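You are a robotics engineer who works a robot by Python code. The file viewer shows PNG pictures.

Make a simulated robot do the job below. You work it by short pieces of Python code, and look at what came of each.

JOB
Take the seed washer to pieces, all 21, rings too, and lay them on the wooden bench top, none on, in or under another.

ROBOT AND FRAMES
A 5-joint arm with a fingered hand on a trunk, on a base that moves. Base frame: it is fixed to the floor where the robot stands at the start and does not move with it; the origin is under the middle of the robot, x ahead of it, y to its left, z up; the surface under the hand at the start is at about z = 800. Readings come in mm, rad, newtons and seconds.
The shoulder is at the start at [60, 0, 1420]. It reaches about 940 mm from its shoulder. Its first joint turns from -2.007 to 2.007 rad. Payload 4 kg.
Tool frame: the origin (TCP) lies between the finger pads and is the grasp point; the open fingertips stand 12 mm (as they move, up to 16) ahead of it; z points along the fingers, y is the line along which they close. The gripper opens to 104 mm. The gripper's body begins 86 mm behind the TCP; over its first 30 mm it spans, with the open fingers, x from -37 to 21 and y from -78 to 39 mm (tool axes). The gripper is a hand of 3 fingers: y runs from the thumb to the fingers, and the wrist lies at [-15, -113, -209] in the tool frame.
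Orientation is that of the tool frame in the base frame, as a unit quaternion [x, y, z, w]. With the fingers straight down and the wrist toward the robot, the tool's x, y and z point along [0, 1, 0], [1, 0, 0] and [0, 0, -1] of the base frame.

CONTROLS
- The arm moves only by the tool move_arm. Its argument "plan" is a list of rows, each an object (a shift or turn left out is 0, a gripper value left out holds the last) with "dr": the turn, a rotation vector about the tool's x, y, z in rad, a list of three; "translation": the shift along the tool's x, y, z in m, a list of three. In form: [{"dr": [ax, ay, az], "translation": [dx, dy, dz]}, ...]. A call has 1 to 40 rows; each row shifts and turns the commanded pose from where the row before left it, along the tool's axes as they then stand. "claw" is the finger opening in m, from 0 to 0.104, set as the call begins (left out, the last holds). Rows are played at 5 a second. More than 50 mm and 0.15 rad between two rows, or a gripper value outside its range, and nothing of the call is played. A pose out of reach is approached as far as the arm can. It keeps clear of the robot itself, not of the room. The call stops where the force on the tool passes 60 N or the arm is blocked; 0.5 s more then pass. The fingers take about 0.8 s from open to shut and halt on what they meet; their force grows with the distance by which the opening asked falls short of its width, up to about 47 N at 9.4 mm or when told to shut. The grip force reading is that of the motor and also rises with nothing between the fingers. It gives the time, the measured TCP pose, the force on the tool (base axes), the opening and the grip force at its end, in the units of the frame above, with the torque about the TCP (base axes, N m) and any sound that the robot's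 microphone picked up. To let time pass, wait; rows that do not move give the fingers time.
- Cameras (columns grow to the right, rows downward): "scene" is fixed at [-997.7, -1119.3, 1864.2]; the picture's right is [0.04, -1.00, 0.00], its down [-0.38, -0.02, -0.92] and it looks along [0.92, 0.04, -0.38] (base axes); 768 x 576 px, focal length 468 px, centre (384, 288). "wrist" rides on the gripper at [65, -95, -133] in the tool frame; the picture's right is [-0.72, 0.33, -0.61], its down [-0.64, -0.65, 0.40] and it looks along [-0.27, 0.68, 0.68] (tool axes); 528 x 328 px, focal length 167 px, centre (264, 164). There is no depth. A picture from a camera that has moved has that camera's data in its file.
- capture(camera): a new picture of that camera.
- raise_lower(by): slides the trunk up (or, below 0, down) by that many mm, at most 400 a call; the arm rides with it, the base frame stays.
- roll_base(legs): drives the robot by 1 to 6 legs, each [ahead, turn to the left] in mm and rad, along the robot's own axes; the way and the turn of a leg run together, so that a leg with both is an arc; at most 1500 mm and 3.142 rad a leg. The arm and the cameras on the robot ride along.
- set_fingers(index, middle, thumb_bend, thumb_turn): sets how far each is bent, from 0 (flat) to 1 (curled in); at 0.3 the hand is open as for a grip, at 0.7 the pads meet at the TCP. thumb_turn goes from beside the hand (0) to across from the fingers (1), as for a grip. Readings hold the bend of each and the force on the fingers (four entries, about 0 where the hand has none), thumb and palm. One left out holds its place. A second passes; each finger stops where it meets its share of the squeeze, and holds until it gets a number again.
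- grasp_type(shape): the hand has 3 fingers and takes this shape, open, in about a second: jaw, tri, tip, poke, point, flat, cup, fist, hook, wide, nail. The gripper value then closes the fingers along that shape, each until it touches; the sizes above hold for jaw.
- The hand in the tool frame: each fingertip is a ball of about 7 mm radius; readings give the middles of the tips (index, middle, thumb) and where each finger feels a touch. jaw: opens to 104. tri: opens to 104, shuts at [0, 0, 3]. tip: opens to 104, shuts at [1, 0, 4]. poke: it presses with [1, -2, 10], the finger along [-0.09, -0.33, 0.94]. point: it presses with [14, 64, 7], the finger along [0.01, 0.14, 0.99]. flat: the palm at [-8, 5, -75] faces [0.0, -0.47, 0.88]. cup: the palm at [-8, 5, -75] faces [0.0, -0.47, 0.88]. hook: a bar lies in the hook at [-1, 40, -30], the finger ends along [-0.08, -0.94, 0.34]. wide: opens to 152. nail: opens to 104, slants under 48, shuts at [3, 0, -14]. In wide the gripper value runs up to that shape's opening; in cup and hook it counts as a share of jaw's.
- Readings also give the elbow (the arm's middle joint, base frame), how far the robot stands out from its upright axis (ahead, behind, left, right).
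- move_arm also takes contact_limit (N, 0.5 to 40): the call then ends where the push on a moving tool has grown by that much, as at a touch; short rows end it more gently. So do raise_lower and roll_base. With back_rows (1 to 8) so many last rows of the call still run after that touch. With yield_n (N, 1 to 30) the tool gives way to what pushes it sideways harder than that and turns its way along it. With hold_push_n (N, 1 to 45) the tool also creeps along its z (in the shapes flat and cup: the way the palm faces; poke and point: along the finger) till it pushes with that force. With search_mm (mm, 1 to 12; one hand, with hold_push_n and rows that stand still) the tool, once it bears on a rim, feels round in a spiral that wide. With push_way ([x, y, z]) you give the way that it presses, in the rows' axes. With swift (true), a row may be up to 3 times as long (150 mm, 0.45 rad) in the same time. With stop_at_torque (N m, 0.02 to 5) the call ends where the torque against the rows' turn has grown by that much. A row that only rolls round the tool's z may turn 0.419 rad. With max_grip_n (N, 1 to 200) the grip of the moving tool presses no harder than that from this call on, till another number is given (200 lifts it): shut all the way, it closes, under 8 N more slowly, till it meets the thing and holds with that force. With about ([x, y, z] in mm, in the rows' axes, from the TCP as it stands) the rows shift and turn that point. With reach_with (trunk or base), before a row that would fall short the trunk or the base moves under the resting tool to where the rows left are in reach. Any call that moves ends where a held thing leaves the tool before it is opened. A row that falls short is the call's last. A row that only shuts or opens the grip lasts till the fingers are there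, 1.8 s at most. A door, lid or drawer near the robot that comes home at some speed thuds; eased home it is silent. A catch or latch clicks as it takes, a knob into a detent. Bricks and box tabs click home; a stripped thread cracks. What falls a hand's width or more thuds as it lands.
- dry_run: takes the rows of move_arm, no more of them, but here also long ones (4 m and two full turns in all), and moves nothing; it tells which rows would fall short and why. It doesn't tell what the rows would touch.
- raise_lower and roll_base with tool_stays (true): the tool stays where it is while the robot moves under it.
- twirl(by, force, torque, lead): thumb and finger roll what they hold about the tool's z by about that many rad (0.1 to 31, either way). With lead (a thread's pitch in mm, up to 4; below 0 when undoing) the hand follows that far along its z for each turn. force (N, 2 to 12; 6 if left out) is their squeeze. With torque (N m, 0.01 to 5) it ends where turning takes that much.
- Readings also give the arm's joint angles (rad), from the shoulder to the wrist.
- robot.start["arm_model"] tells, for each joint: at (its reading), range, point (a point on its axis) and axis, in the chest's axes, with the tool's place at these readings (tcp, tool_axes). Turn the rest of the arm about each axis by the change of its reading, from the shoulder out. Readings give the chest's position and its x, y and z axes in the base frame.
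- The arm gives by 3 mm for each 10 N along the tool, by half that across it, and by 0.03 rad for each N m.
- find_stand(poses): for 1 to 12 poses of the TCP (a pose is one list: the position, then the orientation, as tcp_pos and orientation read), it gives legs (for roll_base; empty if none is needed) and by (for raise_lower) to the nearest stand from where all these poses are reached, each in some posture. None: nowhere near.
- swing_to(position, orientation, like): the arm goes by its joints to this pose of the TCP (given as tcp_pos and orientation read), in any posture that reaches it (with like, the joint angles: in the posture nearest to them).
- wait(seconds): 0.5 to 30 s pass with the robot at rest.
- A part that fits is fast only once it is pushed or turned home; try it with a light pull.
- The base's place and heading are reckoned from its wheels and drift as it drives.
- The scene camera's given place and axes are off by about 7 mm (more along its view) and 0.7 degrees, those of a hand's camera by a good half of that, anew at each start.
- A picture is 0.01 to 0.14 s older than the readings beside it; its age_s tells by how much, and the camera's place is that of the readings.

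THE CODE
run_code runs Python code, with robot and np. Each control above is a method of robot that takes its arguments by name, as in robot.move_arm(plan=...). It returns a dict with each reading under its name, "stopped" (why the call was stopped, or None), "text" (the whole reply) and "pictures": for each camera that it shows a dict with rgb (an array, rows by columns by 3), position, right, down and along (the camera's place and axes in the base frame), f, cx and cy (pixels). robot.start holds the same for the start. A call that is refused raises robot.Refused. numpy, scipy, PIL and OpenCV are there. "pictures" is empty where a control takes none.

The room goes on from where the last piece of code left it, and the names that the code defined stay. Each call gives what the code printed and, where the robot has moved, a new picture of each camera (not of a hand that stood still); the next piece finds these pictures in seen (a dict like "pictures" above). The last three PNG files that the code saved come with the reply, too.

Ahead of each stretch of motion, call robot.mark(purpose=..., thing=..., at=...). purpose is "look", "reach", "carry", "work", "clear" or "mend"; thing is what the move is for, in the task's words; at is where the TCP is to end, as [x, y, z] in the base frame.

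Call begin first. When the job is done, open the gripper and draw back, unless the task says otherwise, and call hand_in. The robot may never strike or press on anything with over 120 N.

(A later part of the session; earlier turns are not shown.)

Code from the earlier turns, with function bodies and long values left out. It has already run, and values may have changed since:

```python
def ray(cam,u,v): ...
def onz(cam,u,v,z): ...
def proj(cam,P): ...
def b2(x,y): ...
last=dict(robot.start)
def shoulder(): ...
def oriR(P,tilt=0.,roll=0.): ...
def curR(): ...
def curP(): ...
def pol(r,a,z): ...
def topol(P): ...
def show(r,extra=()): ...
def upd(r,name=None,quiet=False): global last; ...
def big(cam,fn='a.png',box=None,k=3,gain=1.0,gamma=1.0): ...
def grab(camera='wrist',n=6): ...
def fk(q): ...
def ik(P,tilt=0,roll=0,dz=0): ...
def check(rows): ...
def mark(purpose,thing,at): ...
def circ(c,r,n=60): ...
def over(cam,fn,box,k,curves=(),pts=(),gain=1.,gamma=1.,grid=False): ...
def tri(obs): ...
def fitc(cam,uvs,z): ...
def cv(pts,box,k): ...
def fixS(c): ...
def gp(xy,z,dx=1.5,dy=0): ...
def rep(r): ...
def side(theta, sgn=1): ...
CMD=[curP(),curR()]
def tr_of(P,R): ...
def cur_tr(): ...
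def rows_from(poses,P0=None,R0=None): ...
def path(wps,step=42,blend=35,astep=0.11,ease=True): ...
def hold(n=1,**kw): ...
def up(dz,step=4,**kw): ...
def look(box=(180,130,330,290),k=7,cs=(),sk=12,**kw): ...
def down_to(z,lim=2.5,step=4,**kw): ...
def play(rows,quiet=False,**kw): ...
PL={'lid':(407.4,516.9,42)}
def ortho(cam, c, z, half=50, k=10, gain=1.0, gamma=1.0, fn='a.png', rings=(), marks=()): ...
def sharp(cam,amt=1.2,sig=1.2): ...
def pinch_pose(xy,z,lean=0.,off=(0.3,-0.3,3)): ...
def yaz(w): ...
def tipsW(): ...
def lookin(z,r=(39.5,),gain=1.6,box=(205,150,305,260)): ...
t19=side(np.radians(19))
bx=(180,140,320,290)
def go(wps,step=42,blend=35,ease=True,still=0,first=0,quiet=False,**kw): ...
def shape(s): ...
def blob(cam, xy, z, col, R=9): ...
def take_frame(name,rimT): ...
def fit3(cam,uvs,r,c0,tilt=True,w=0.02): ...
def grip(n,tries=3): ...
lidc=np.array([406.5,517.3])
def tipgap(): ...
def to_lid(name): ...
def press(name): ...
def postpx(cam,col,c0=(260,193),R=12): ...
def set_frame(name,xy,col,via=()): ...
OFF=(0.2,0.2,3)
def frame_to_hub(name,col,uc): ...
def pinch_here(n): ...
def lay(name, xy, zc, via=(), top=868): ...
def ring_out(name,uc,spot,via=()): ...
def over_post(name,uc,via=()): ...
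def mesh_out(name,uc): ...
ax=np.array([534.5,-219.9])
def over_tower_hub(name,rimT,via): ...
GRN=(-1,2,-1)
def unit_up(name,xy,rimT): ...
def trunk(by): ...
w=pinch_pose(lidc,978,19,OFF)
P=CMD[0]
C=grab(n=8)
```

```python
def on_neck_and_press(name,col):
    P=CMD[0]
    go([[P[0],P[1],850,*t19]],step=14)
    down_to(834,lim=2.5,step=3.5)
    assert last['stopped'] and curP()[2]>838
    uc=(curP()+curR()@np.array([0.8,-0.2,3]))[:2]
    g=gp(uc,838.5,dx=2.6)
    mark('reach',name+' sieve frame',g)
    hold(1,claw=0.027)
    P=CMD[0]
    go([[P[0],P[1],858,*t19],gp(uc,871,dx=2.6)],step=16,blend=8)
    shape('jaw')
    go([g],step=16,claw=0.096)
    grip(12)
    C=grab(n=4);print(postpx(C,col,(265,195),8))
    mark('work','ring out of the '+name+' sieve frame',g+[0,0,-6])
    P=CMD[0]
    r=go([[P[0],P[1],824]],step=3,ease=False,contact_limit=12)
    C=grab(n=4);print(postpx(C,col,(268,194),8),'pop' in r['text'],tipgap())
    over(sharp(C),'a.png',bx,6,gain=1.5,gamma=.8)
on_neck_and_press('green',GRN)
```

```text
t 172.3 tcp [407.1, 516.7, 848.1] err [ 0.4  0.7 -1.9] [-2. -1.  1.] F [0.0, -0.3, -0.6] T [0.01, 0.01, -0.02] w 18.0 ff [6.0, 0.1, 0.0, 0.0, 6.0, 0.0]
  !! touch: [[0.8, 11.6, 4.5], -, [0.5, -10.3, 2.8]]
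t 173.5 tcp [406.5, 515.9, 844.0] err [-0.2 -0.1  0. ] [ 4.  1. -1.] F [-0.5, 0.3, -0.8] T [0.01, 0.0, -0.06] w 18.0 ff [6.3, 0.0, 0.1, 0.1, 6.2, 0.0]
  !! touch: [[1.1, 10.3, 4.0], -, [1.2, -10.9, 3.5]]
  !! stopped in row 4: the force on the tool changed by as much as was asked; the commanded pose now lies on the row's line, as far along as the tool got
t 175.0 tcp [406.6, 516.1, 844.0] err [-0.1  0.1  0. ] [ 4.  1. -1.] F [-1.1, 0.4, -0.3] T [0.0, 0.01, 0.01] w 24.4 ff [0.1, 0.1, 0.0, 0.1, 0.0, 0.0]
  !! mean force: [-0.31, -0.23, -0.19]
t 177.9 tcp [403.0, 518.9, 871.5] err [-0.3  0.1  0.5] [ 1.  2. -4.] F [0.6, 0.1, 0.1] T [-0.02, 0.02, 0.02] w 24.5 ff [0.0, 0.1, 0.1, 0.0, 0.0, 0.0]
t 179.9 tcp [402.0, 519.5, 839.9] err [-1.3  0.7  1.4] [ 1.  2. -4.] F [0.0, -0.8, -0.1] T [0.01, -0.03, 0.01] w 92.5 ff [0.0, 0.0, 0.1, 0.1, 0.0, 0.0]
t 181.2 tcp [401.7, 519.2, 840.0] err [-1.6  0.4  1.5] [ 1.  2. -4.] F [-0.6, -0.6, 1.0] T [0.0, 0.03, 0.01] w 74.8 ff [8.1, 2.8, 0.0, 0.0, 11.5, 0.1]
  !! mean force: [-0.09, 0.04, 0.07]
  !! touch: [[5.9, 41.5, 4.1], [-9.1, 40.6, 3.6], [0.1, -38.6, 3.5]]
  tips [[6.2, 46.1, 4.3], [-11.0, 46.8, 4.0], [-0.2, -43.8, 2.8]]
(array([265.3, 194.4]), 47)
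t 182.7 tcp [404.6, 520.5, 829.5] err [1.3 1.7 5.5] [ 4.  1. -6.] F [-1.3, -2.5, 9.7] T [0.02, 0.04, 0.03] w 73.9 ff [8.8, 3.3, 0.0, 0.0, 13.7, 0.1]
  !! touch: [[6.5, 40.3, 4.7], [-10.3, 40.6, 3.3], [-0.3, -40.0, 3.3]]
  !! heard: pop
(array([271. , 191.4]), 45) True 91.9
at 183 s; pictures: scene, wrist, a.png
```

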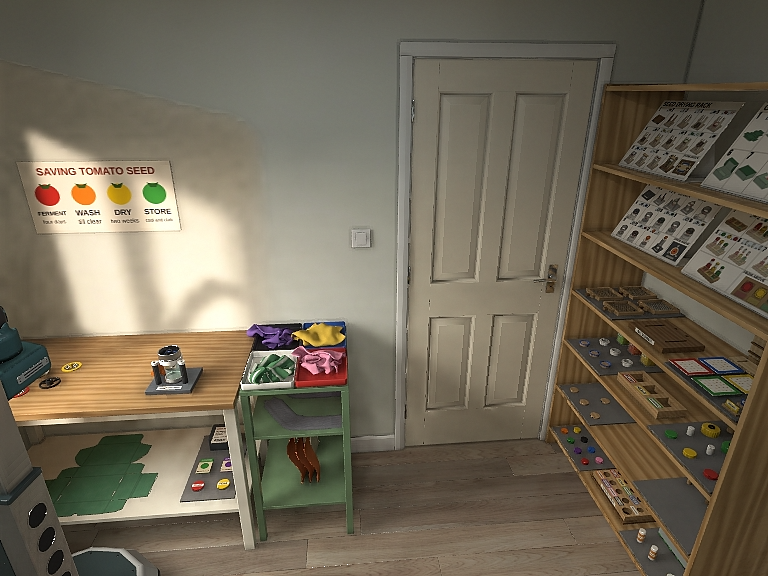

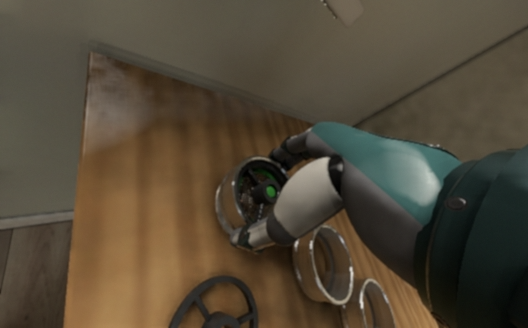

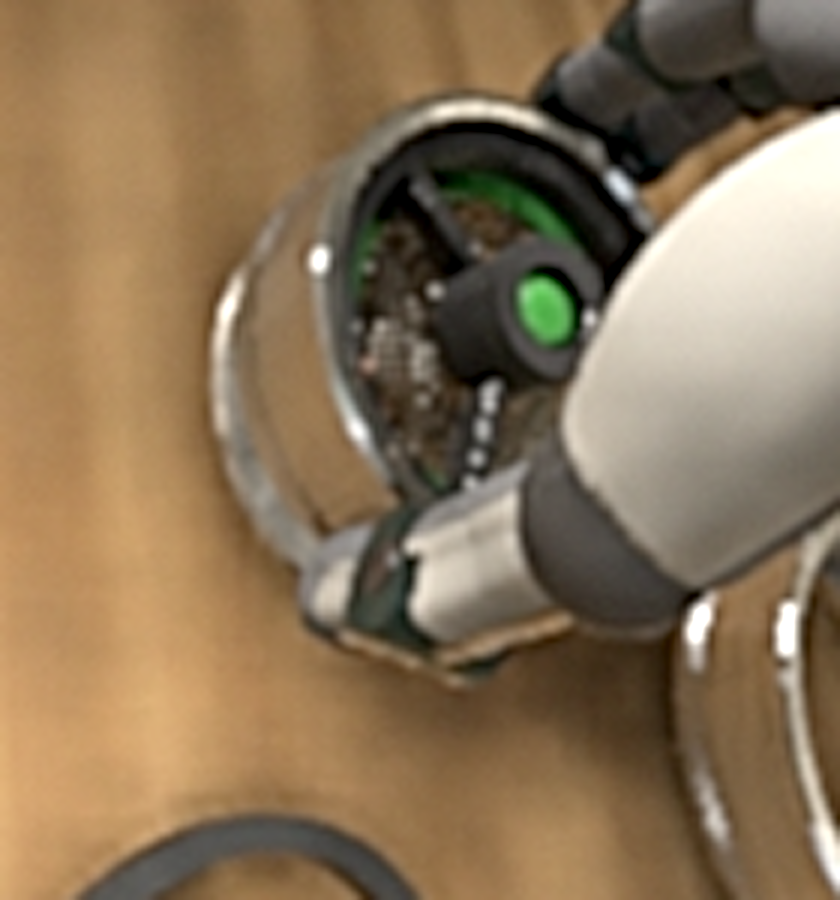

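```python
def set_frame(name,xy,col,top=862):
    g=gp(xy,831,dx=2.5)
    mark('carry',name,gp(xy,820,dx=2.5))
    P=CMD[0]
    go([[P[0],P[1],top],[g[0],g[1],top],g],step=22,blend=16,max_grip_n=7)
    down_to(812,lim=3,step=3)
    C=grab(n=8);print(postpx(C,col,(263,195),9),tipgap())
    uc=(curP()+curR()@np.array([-2,0,3]))[:2]
    ortho(sharp(C),uc,833,gain=2,gamma=.8,fn='a.png',rings=(40,12),k=8,half=52);print(uc);return uc,C
uc,C=set_frame('green sieve frame',pol(728,55.5,0)[:2],GRN)
```

```text
t 185.2 tcp [468.3, 602.1, 830.9] err [ 0.6  0.7 -0.1] [0. 0. 6.] F [0.4, -0.1, -1.4] T [-0.01, 0.0, 0.03] w 74.1 ff [5.6, 2.6, 0.0, 0.1, 7.9, 0.0]
  !! touch: [[5.3, 41.1, 4.0], [-9.7, 41.0, 4.4], [0.3, -39.8, 3.0]]
t 187.1 tcp [467.2, 602.2, 819.4] err [-0.8  0.4  0. ] [ 2. -1.  4.] F [0.2, -0.1, 0.4] T [0.08, -0.04, 0.0] w 74.0 ff [5.6, 2.5, 0.1, 0.1, 8.0, 0.0]
  !! touch: [[4.6, 40.5, 3.4], [-9.9, 41.0, 3.8], [0.5, -39.4, 2.9]]
  !! stopped in row 7: the force on the tool changed by as much as was asked; the commanded pose now lies on the row's line, as far along as the tool got
(array([267. , 193.6]), 39) 90.35
[468.84 601.05]
at 187 s; pictures: scene, wrist, a.png
```

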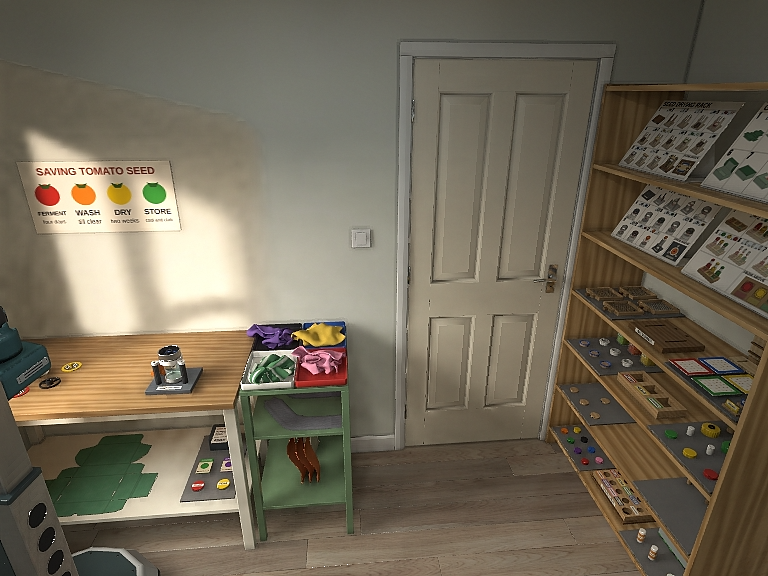

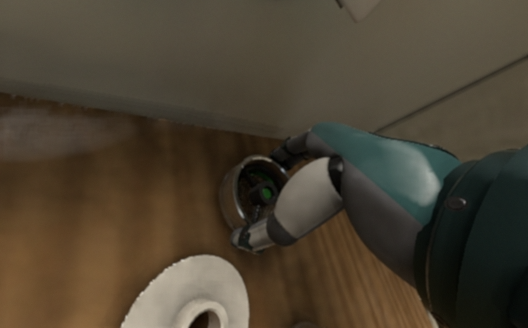

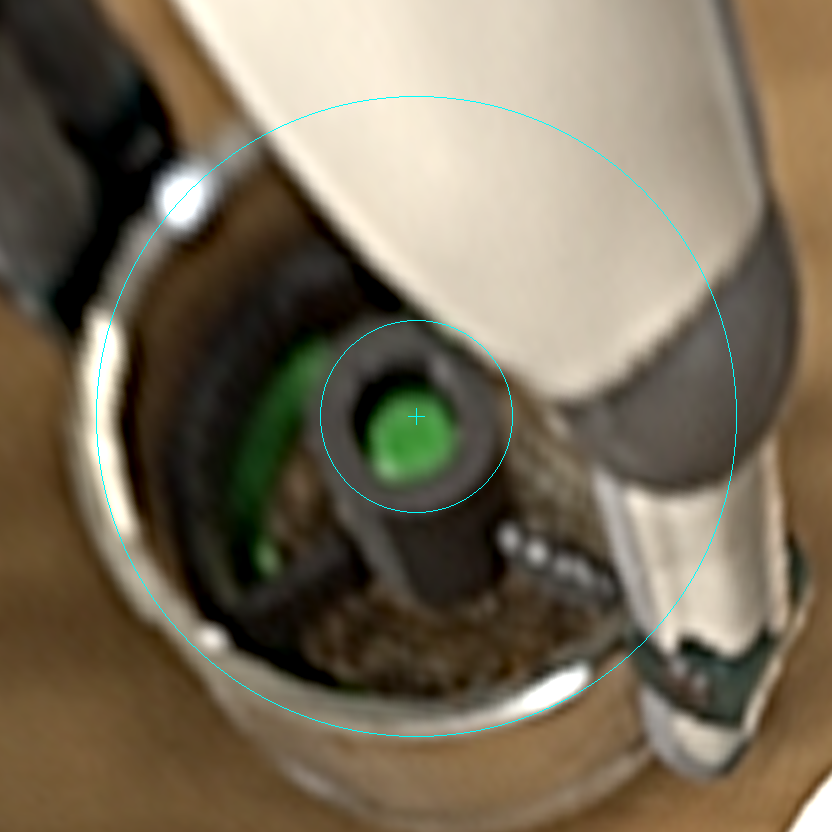

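```python
uc=np.array([469.0,602.3]);PL['frame green']=(*uc,40)
C=frame_to_hub('green',GRN,uc)
```

```text
t 190.0 tcp [468.9, 601.9, 858.4] err [-0.4  0.3  0.5] [-2.  2. -0.] F [0.3, -0.4, 0.4] T [-0.01, -0.01, 0.0] w 96.0 ff [0.1, 0.0, 0.1, 0.1, 0.0, 0.1]
t 193.5 tcp [470.1, 601.6, 847.8] err [0.7 0.4 1. ] [ 2. -3.  1.] F [-0.4, 1.3, 0.0] T [0.0, -0.01, -0.02] w 24.1 ff [0.1, 0.1, 0.0, 0.1, 0.1, 0.0]
[array([487.24, 612.55, 844.27]), array([478.73, 578.94, 889.68]), array([452.01, 592.55, 844.55])] [469.62 602.55 844.41]
at 193 s; pictures: scene, wrist, a.png
```

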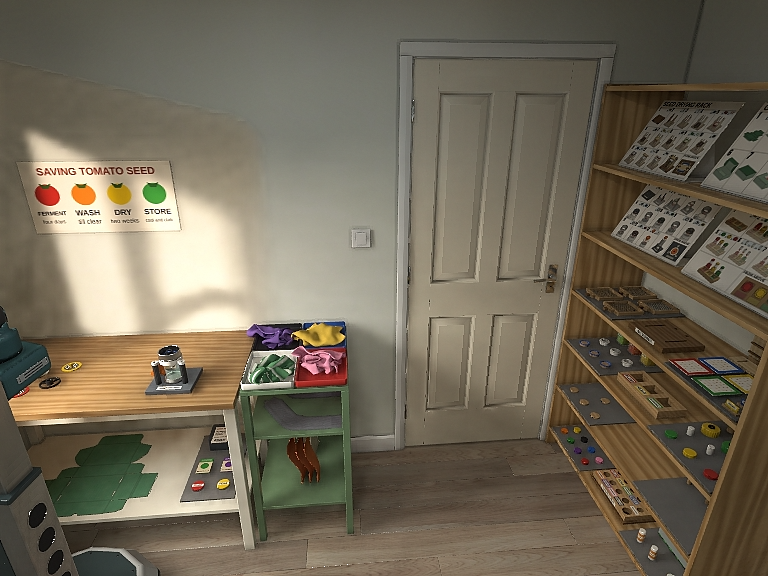

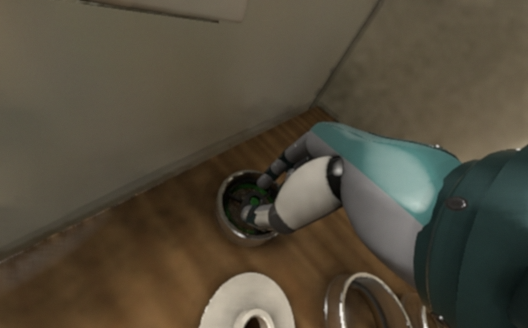

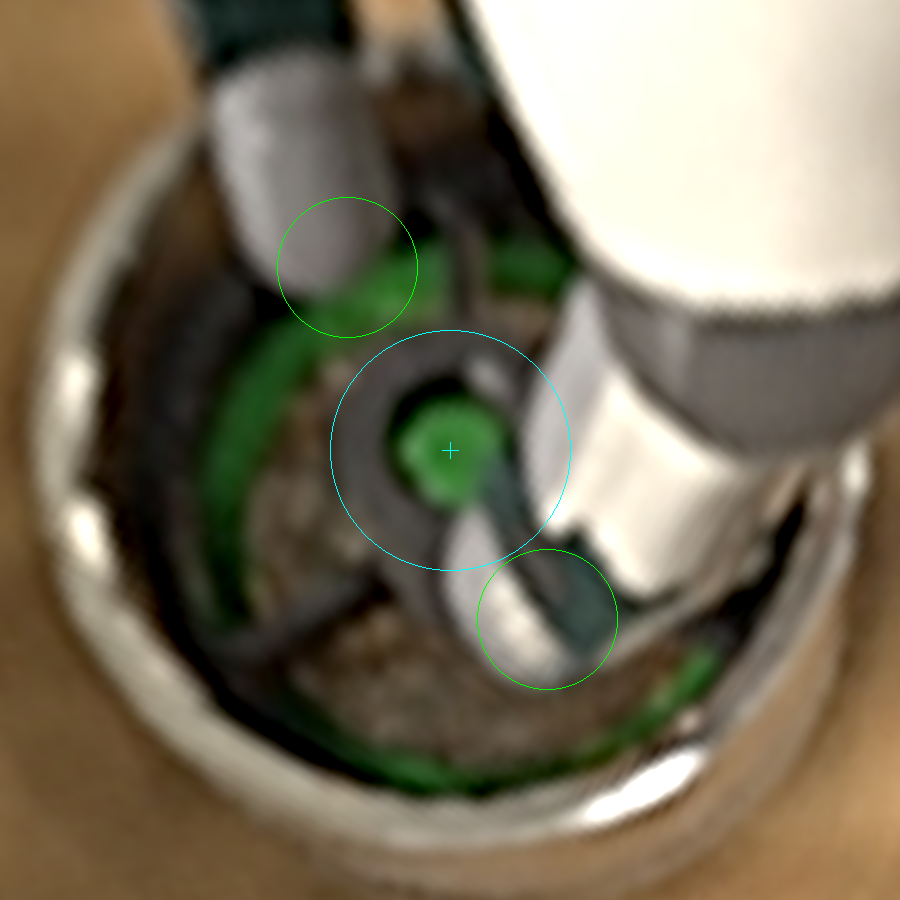

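```python
def ring_out(name,uc):
    go([pinch_pose(uc,823.8,19,OFF)],step=4.5,ease=False,contact_limit=2.5)
    assert curP()[2]<829.5
    pinch_here(6)
    t=last['fingertips'];assert 29<t[0][1]-t[2][1]<37
    hub=(curP()+curR()@np.array([0,(t[0][1]+t[2][1])/2+0.5,3]))[:2]
    mark('work',name+' sieve ring',CMD[0]+[0,0,14])
    up(14,step=4,contact_limit=4)
    C=grab(n=4);over(sharp(C),'b.png',bx,5,[circ([*uc,833],40)],gain=1.8,gamma=.8)
    return hub
hub=ring_out('green',uc);print(hub)
```

```text
t 194.8 tcp [469.6, 600.7, 828.3] err [ 0.2 -0.5  1.7] [ 1. -0.  2.] F [-0.6, -0.4, 0.2] T [0.0, 0.0, 0.04] w 24.1 ff [0.0, 0.0, 0.0, 0.0, 0.0, 0.0]
t 195.9 tcp [469.7, 600.7, 828.5] err [ 0.3 -0.5  1.9] [ 2. -3.  1.] F [-0.7, 1.5, -0.2] T [0.01, 0.0, -0.01] w 18.6 ff [5.7, 0.0, 0.1, 0.0, 5.5, 0.0]
  !! mean force: [0.02, 0.02, 0.22]
  !! touch: [[-0.5, 12.3, 3.9], -, [-0.1, -11.4, 2.9]]
t 197.1 tcp [470.9, 600.4, 839.9] err [ 1.5 -0.8 -0.7] [ 2. -3.  1.] F [0.4, 0.1, -0.1] T [-0.01, 0.01, 0.0] w 18.6 ff [5.5, 0.0, 0.0, 0.0, 5.5, 0.1]
  !! touch: [[-0.2, 11.8, 3.9], -, [-0.3, -11.1, 2.9]]
[469.91 601.95]
at 197 s; pictures: scene, wrist, b.png
```

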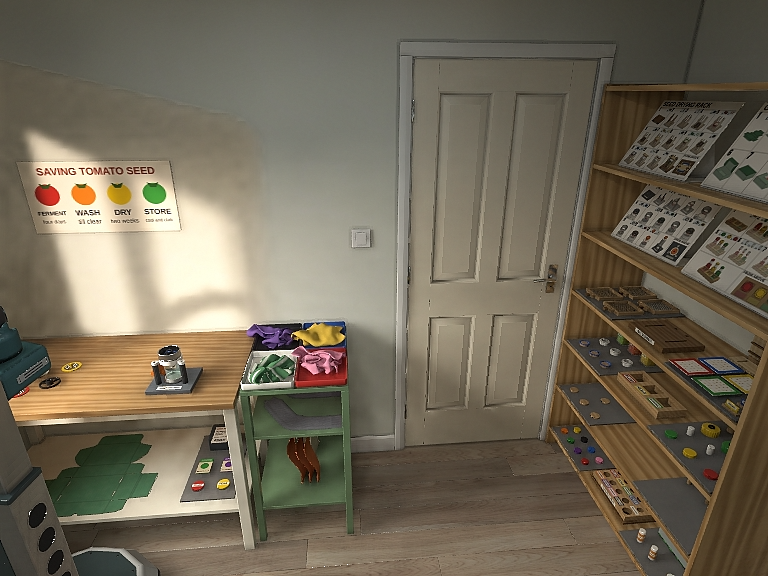

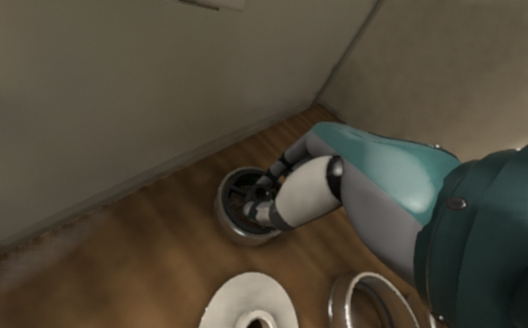

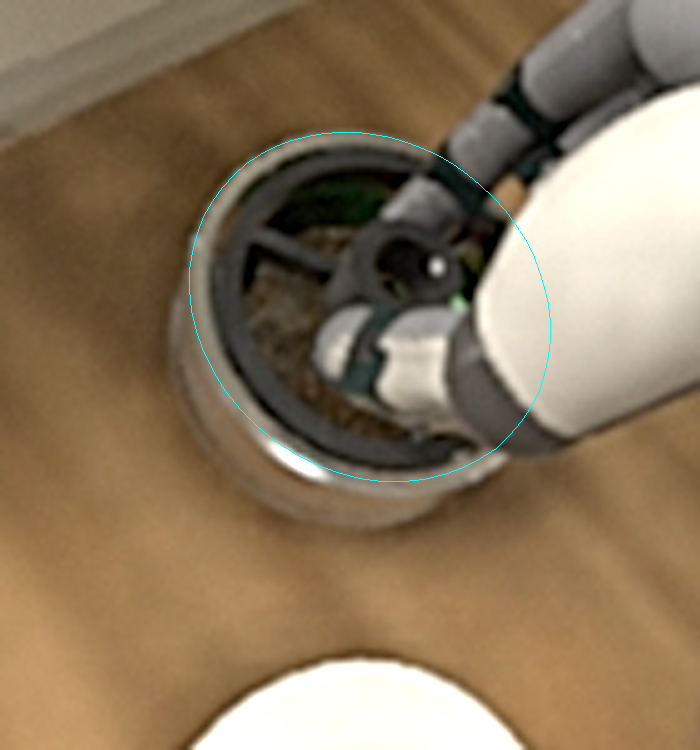

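```python
lay('green sieve ring',pol(728,38,0)[:2],814.5,top=870)
uc=np.array([469.3,602.1])
C=over_post('green',uc)
```

```text
t 200.1 tcp [632.5, 446.6, 823.2] err [-0.1 -0.6 -0.1] [ 5. -5.  1.] F [-0.1, -0.3, -0.2] T [-0.01, 0.02, -0.01] w 18.4 ff [5.4, 0.0, 0.0, 0.0, 5.4, 0.0]
  !! touch: [[-0.2, 11.8, 4.4], -, [-0.3, -10.6, 3.5]]
t 201.9 tcp [632.0, 446.3, 812.7] err [-0.6 -0.6  0. ] [ 4. -6. -2.] F [-0.1, -0.5, 0.7] T [0.01, 0.03, -0.02] w 18.4 ff [5.7, 0.0, 0.0, 0.0, 5.8, 0.0]
  !! touch: [[-0.5, 11.8, 3.9], -, [0.2, -10.3, 3.0]]
  !! stopped in row 6: the force on the tool changed by as much as was asked; the commanded pose now lies on the row's line, as far along as the tool got
t 203.0 tcp [632.0, 446.3, 812.5] err [-0.6 -0.6 -0.2] [ 3. -3. -2.] F [-0.6, -0.1, 0.7] T [-0.01, 0.03, 0.0] w 26.6 ff [0.1, 0.1, 0.0, 0.1, 0.0, 0.0]
  !! mean force: [0.21, -0.02, 0.13]
t 205.6 tcp [471.5, 601.4, 844.7] err [ 1.8  0.4 -0.1] [-4.  0.  1.] F [-0.5, -0.2, 0.2] T [0.02, 0.02, -0.02] w 23.2 ff [0.0, 0.0, 0.0, 0.1, 0.1, 0.0]
tips centre [470.23 601.68 841.2 ] uc [469.3 602.1]
at 206 s; pictures: scene, wrist, a.png
```

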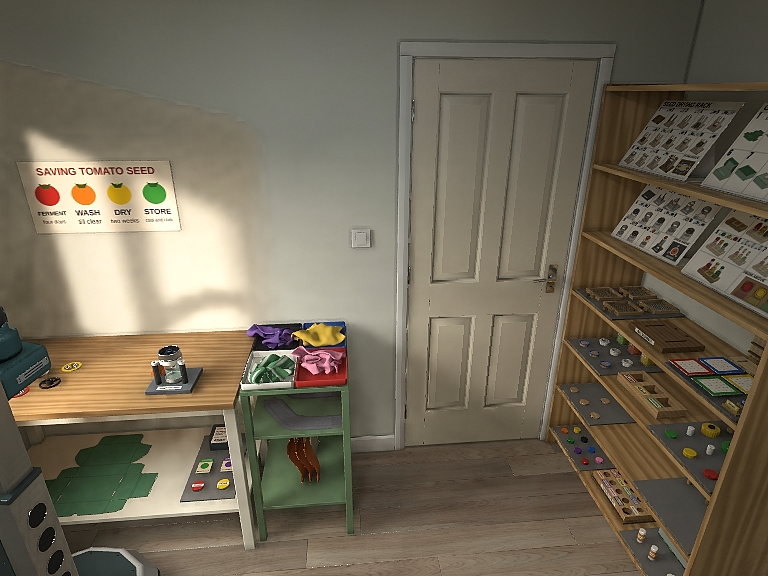

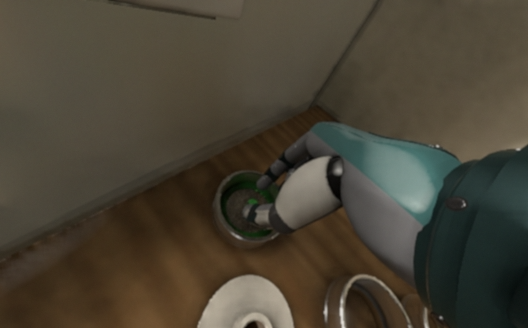

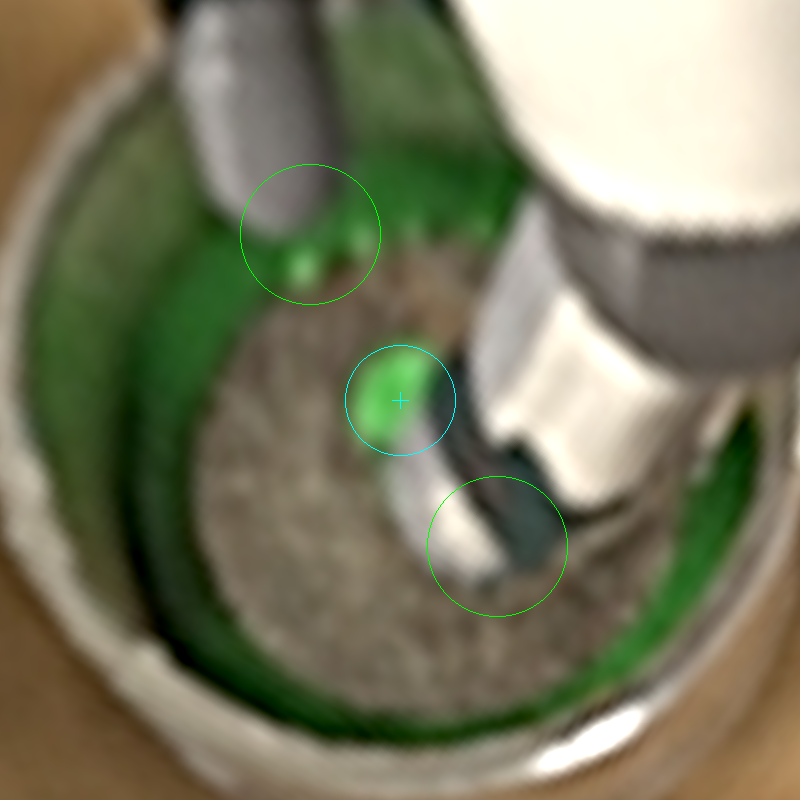

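```python
mesh_out('green',uc+[0,-0.3])
```

```text
t 207.1 tcp [469.5, 600.4, 825.7] err [-0.2 -0.3  0.4] [-0. -2.  2.] F [-0.8, -0.9, 0.1] T [0.01, -0.01, 0.01] w 23.2 ff [0.1, 0.0, 0.1, 0.1, 0.0, 0.0]
t 208.6 tcp [469.4, 600.1, 825.5] err [-0.3 -0.6  0.2] [-0. -2.  2.] F [-0.4, -0.3, -0.1] T [-0.05, 0.0, 0.0] w 8.7 ff [2.4, 0.0, 0.0, 0.0, 2.5, 0.0]
  !! mean force: [0.17, 0.25, -0.06]
  !! touch: [[-1.7, 6.6, 3.1], -, [-0.7, -4.7, 2.4]]
t 209.5 tcp [469.4, 600.2, 825.6] err [-0.3 -0.5  0.3] [-0. -2.  2.] F [0.8, 0.7, 0.3] T [-0.02, 0.01, 0.0] w 8.0 ff [2.8, 0.0, 0.1, 0.0, 2.7, 0.0]
  !! mean force: [-0.08, 0.1, 0.38]
  !! touch: [[-0.6, 7.4, 3.2], -, [-0.7, -5.3, 2.6]]
t 210.1 tcp [469.4, 600.1, 825.5] err [-0.3 -0.6  0.2] [-0. -2.  2.] F [0.9, 0.5, 0.5] T [0.02, 0.0, 0.01] w 7.4 ff [3.5, 0.1, 0.0, 0.1, 3.5, 0.0]
  !! mean force: [-0.06, -0.42, 0.61]
  !! touch: [[-0.6, 6.4, 3.9], -, [-1.4, -5.6, 1.8]]
t 211.4 tcp [469.2, 599.7, 839.9] err [-0.5 -1.   0.6] [-0. -2.  2.] F [-0.1, 0.6, 0.6] T [-0.02, 0.01, -0.02] w 8.3 ff [4.2, 0.0, 0.1, 0.0, 4.2, 0.0]
  !! touch: [[0.1, 5.7, 3.6], -, [-0.8, -5.4, 2.6]]
[[0.6, 10.5, 3.5], [-8.4, -2.2, -57.6], [0.7, -10.6, 3.0]]
at 211 s; pictures: scene, wrist, b.png
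```

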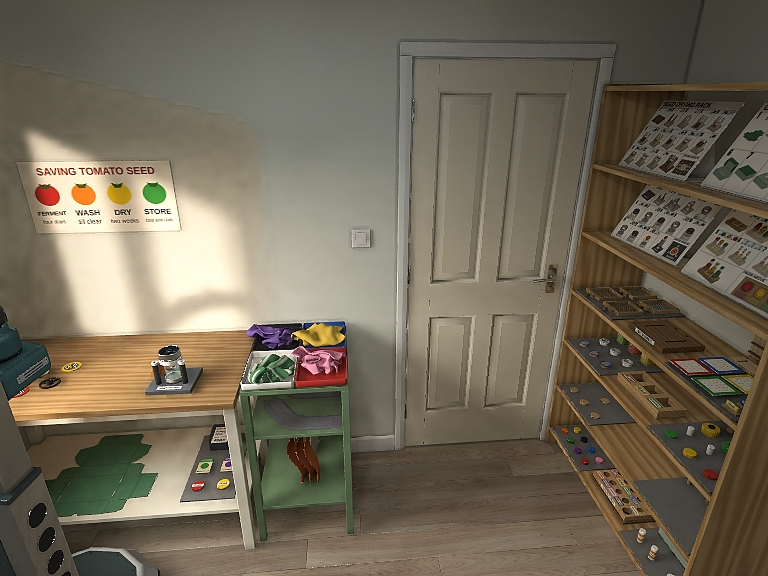

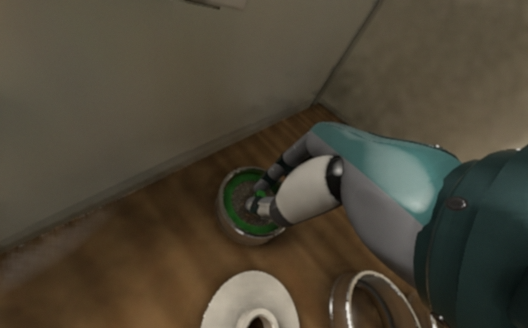

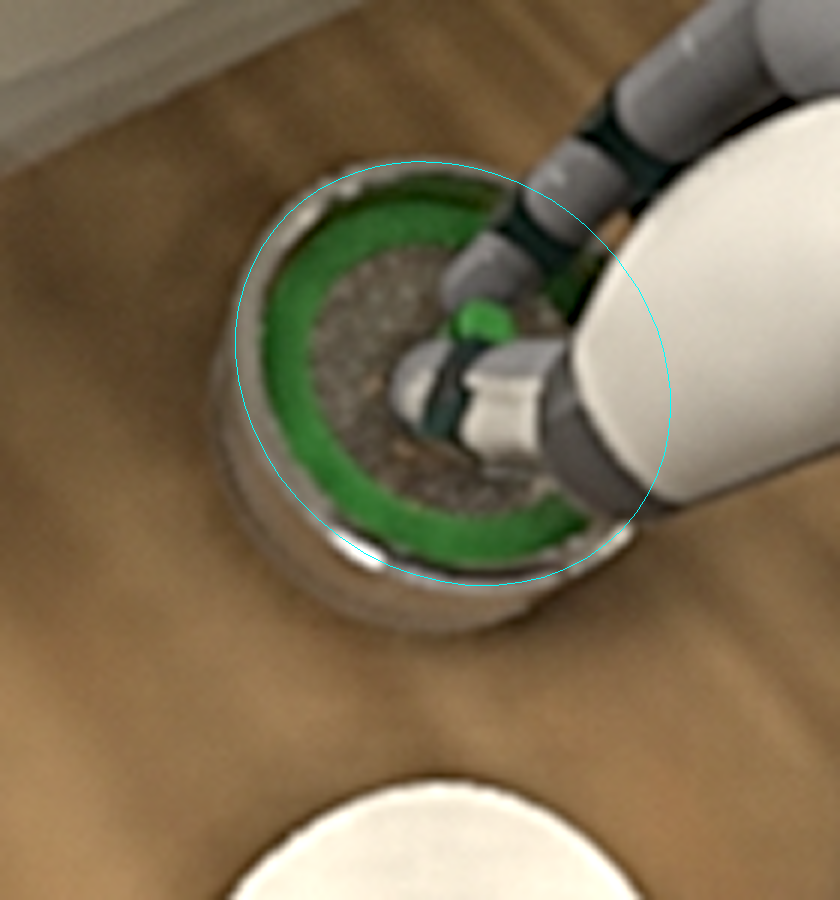

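```python
lay('green sieve mesh',pol(728,29.7,0)[:2],817.3,top=872)
ax=np.array([534.2,-219.6])
C=over_tower_hub('blue',949.5,[pol(590,-3,980)])
```

```text
t 213.2 tcp [528.7, 533.2, 870.4] err [-162.5  173.5   44.3] [  3.  -1. 330.] F [0.1, 0.7, -0.1] T [0.0, 0.02, 0.05] w 0.0 ff [0.0, 0.0, 0.0, 0.1, 0.0, 0.1]
  !! stopped in row 7: the held thing left the tool; the commanded pose is now the measured one
Traceback (most recent call last):
  File "code69", line 2, in <module>
    lay('green sieve mesh',pol(728,29.7,0)[:2],817.3,top=872)
    ~~~^^^^^^^^^^^^^^^^^^^^^^^^^^^^^^^^^^^^^^^^^^^^^^^^^^^^^^
  File "code55", line 13, in lay
    assert not last['stopped']
           ^^^^^^^^^^^^^^^^^^^
AssertionError
at 213 s; pictures: scene, wrist
```

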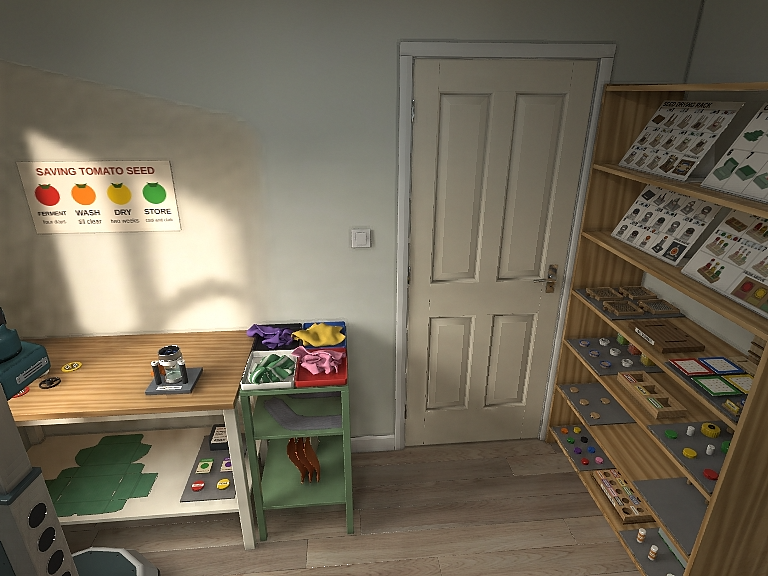

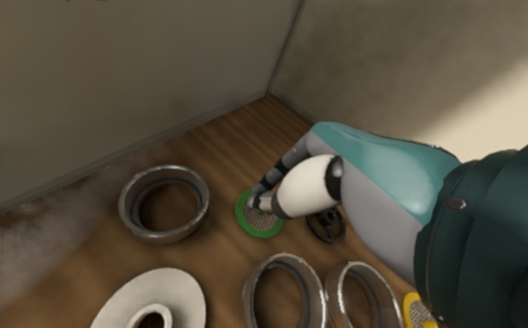

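```python
C=grab(n=10)
mk=[(469,602,40),(497,446,40),(564,370.5,40),(632.5,447,36),(406.5,517.3,42)]
ortho(sharp(C),(530,510),803,half=150,k=3.4,gain=2,gamma=.8,fn='a.png',marks=mk)
over(sharp(C),'b.png',(200,150,360,290),7,gain=2,gamma=.8)
```

```text
at 213 s; pictures: a.png, b.png
```

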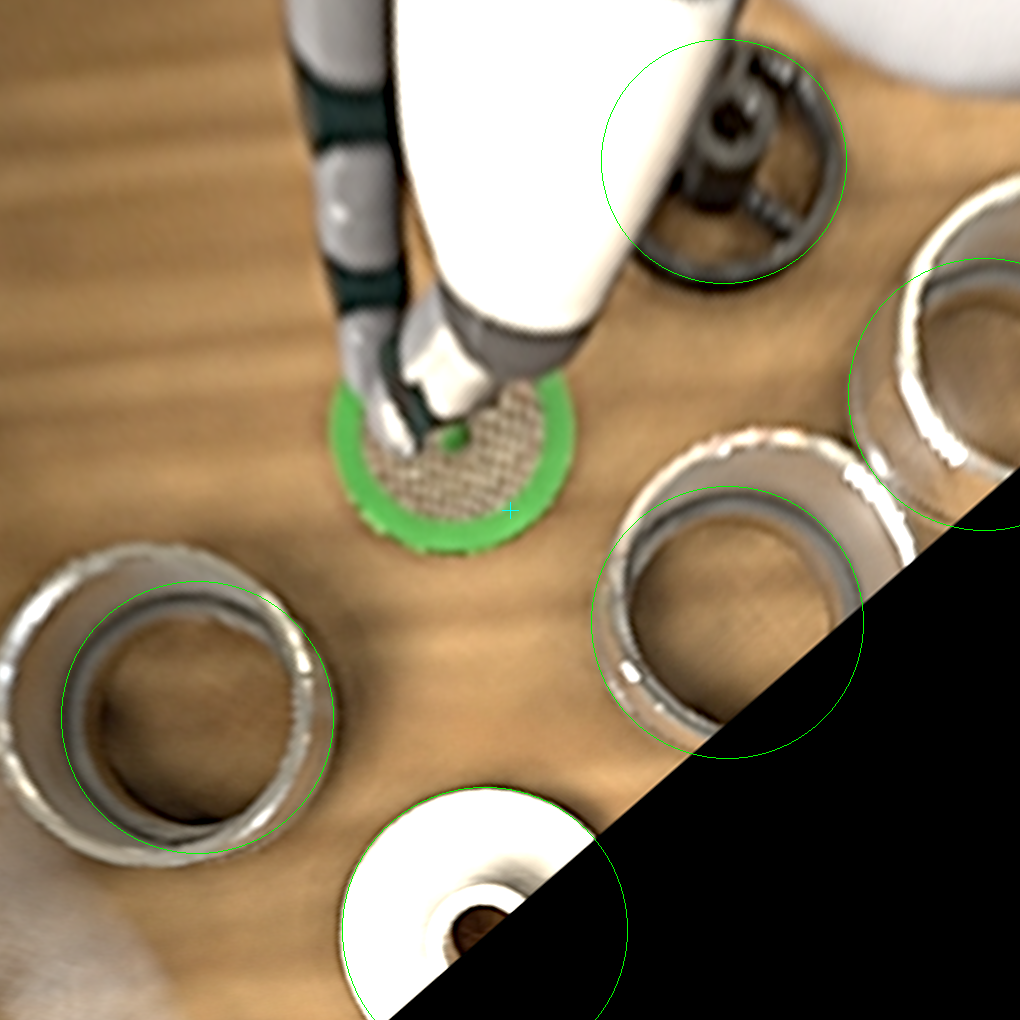

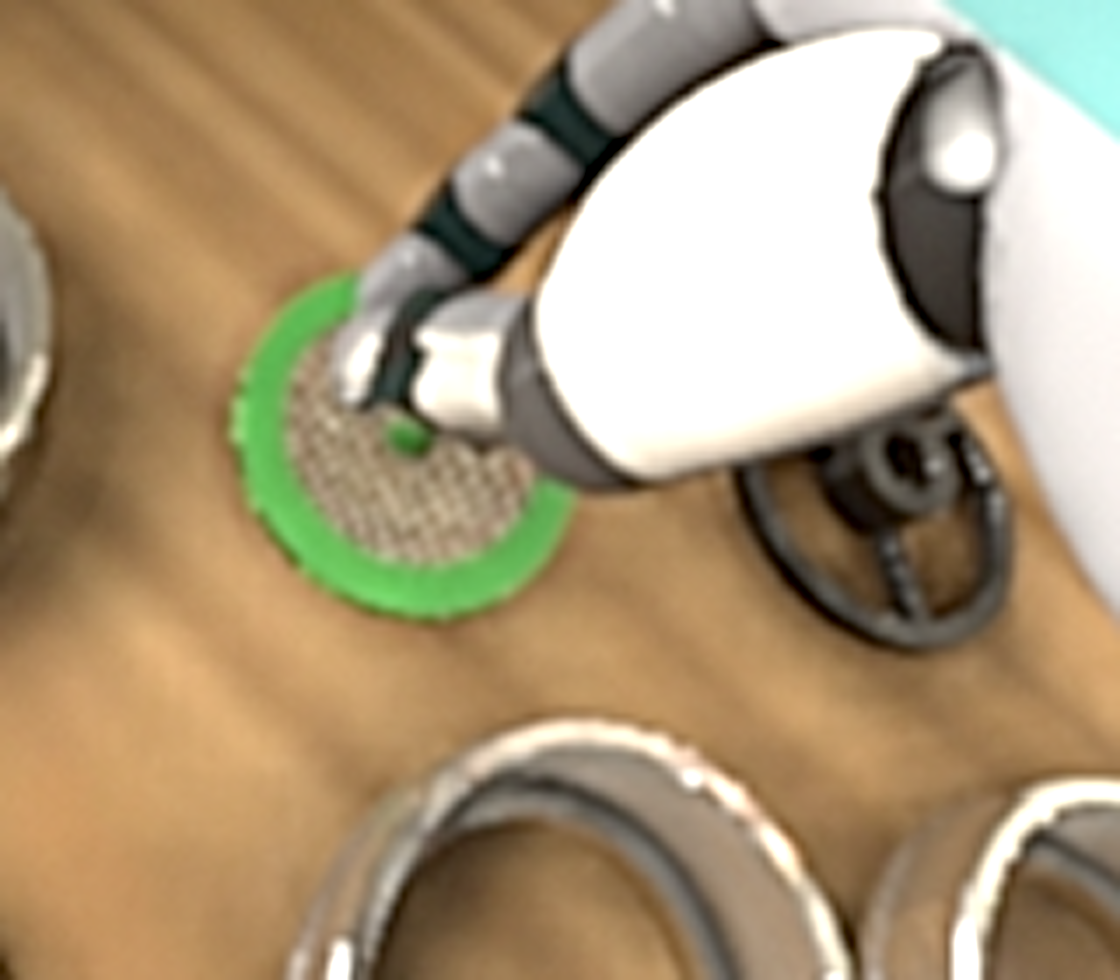

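```python
PL['green sieve mesh']=(553,527,36)
CMD[1]=oriR(CMD[0],*t19)
ax=np.array([534.2,-219.6]);rimT=949.5
w=pinch_pose(ax,rimT+12,19,OFF)
mark('reach','blue sieve ring',pinch_pose(ax,rimT-9,19,OFF))
go([[*pol(610,20,930),*t19],[*pol(550,-6,985),*t19],[w[0],w[1],rimT+42,*t19],w],blend=50,claw=0.026)
C=grab(n=8)
ortho(sharp(C),ax,rimT-2.5,gain=2,gamma=.8,fn='a.png',rings=(12,),marks=[(*t[:2],7) for t in tipsW()[::2]],k=10,half=45)
print('tips centre',(tipsW()[0]+tipsW()[2])/2)
over(sharp(C),'b.png',(140,150,310,328),6,gain=1.0,gamma=1.3)
```

```text
t 218.3 tcp [532.8, -220.7, 963.4] err [-0.4 -0.5 -0.9] [-1. -4. -2.] F [-0.3, 0.9, 0.3] T [0.01, 0.02, 0.04] w 24.4 ff [0.0, 0.0, 0.0, 0.1, 0.1, 0.1]
tips centre [ 533.26 -219.85  959.79]
at 218 s; pictures: scene, wrist, a.png, b.png
```

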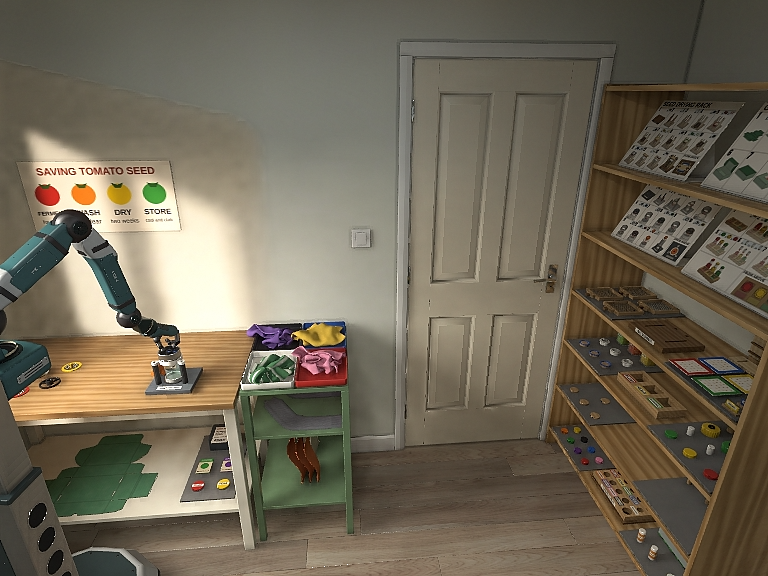

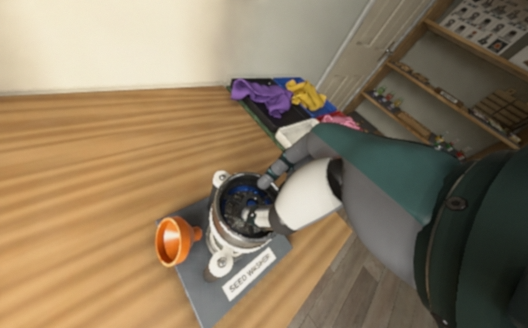

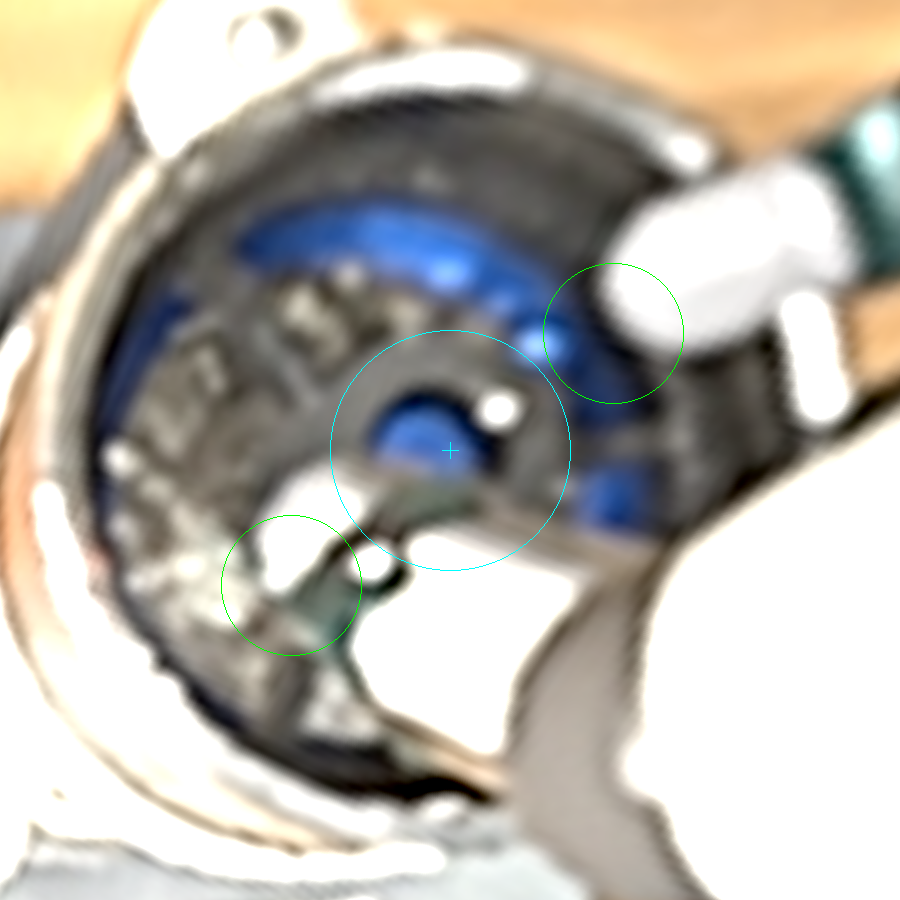

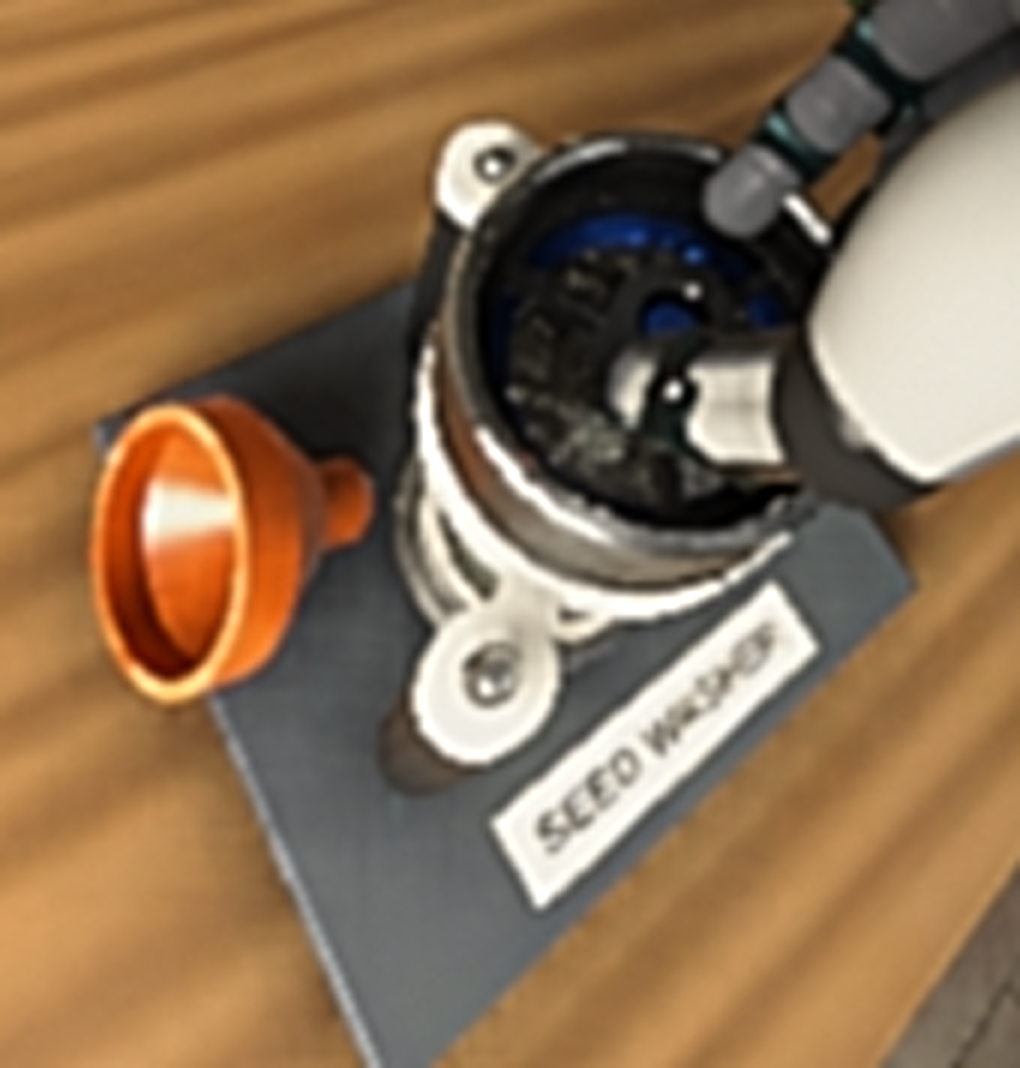

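```python
BLU=(-1,-0.5,1.5)
C=unit_up('blue',ax+[0.5,0.8],948.0);print(postpx(C,BLU,(259,193),7))
```

```text
t 219.8 tcp [534.9, -220.3, 940.5] err [ 1.2 -0.9 -1.6] [-0. -7. -3.] F [0.1, -0.5, 0.1] T [0.01, 0.02, 0.01] w 24.4 ff [0.0, 0.0, 0.0, 0.0, 0.7, 0.1]
  !! touch: [-, -, [-6.2, -23.1, 12.3]]
t 220.9 tcp [534.7, -220.3, 940.4] err [ 1.  -0.9 -1.7] [ 2. -6. -3.] F [-0.1, -0.1, -0.6] T [0.02, 0.04, -0.01] w 18.4 ff [3.3, 0.0, 0.0, 0.1, 3.4, 0.0]
  !! mean force: [-0.41, -0.09, 0.28]
  !! touch: [[1.1, 10.4, 4.9], -, [-1.5, -10.5, 2.8]]
t 221.4 tcp [534.8, -220.3, 940.5] err [ 1.1 -0.9 -1.6] [-0. -7. -3.] F [0.1, 0.0, 0.1] T [0.02, -0.06, 0.02] w 19.0 ff [2.7, 0.1, 0.0, 0.0, 3.0, 0.0]
  !! mean force: [0.01, -0.29, 0.28]
  !! touch: [[0.6, 10.6, 3.7], -, [-0.9, -11.4, 2.6]]
t 221.9 tcp [534.8, -220.3, 940.5] err [ 1.1 -0.9 -1.6] [-0. -7. -3.] F [0.2, -0.6, -0.3] T [0.0, -0.01, 0.01] w 19.0 ff [2.8, 0.1, 0.0, 0.0, 2.8, 0.0]
  !! mean force: [-0.03, 0.13, -0.07]
  !! touch: [[0.5, 11.2, 3.8], -, [-1.3, -10.6, 3.0]]
t 222.4 tcp [534.8, -220.3, 940.5] err [ 1.1 -0.9 -1.6] [-0. -7. -3.] F [-0.1, 0.6, 0.0] T [0.0, -0.02, -0.03] w 19.0 ff [2.8, 0.0, 0.1, 0.0, 2.8, 0.0]
  !! mean force: [0.15, -0.13, -0.39]
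  !! touch: [[1.0, 11.0, 3.3], -, [-1.3, -11.2, 3.7]]
t 223.7 tcp [534.1, -220.3, 952.5] err [ 0.4 -0.9 -2.6] [-0. -7. -3.] F [0.0, -0.3, -2.0] T [0.03, 0.0, 0.03] w 18.3 ff [5.1, 0.0, 0.0, 0.1, 5.1, 0.0]
  !! touch: [[0.7, 10.5, 3.9], -, [-0.3, -10.4, 4.0]]
[[-0.3, 15.9, 4.4], [-8.7, -2.8, -56.1], [-0.2, -16.7, 2.2]]
(array([259.5, 194.6]), 43)
at 224 s; pictures: scene, wrist, a.png
```

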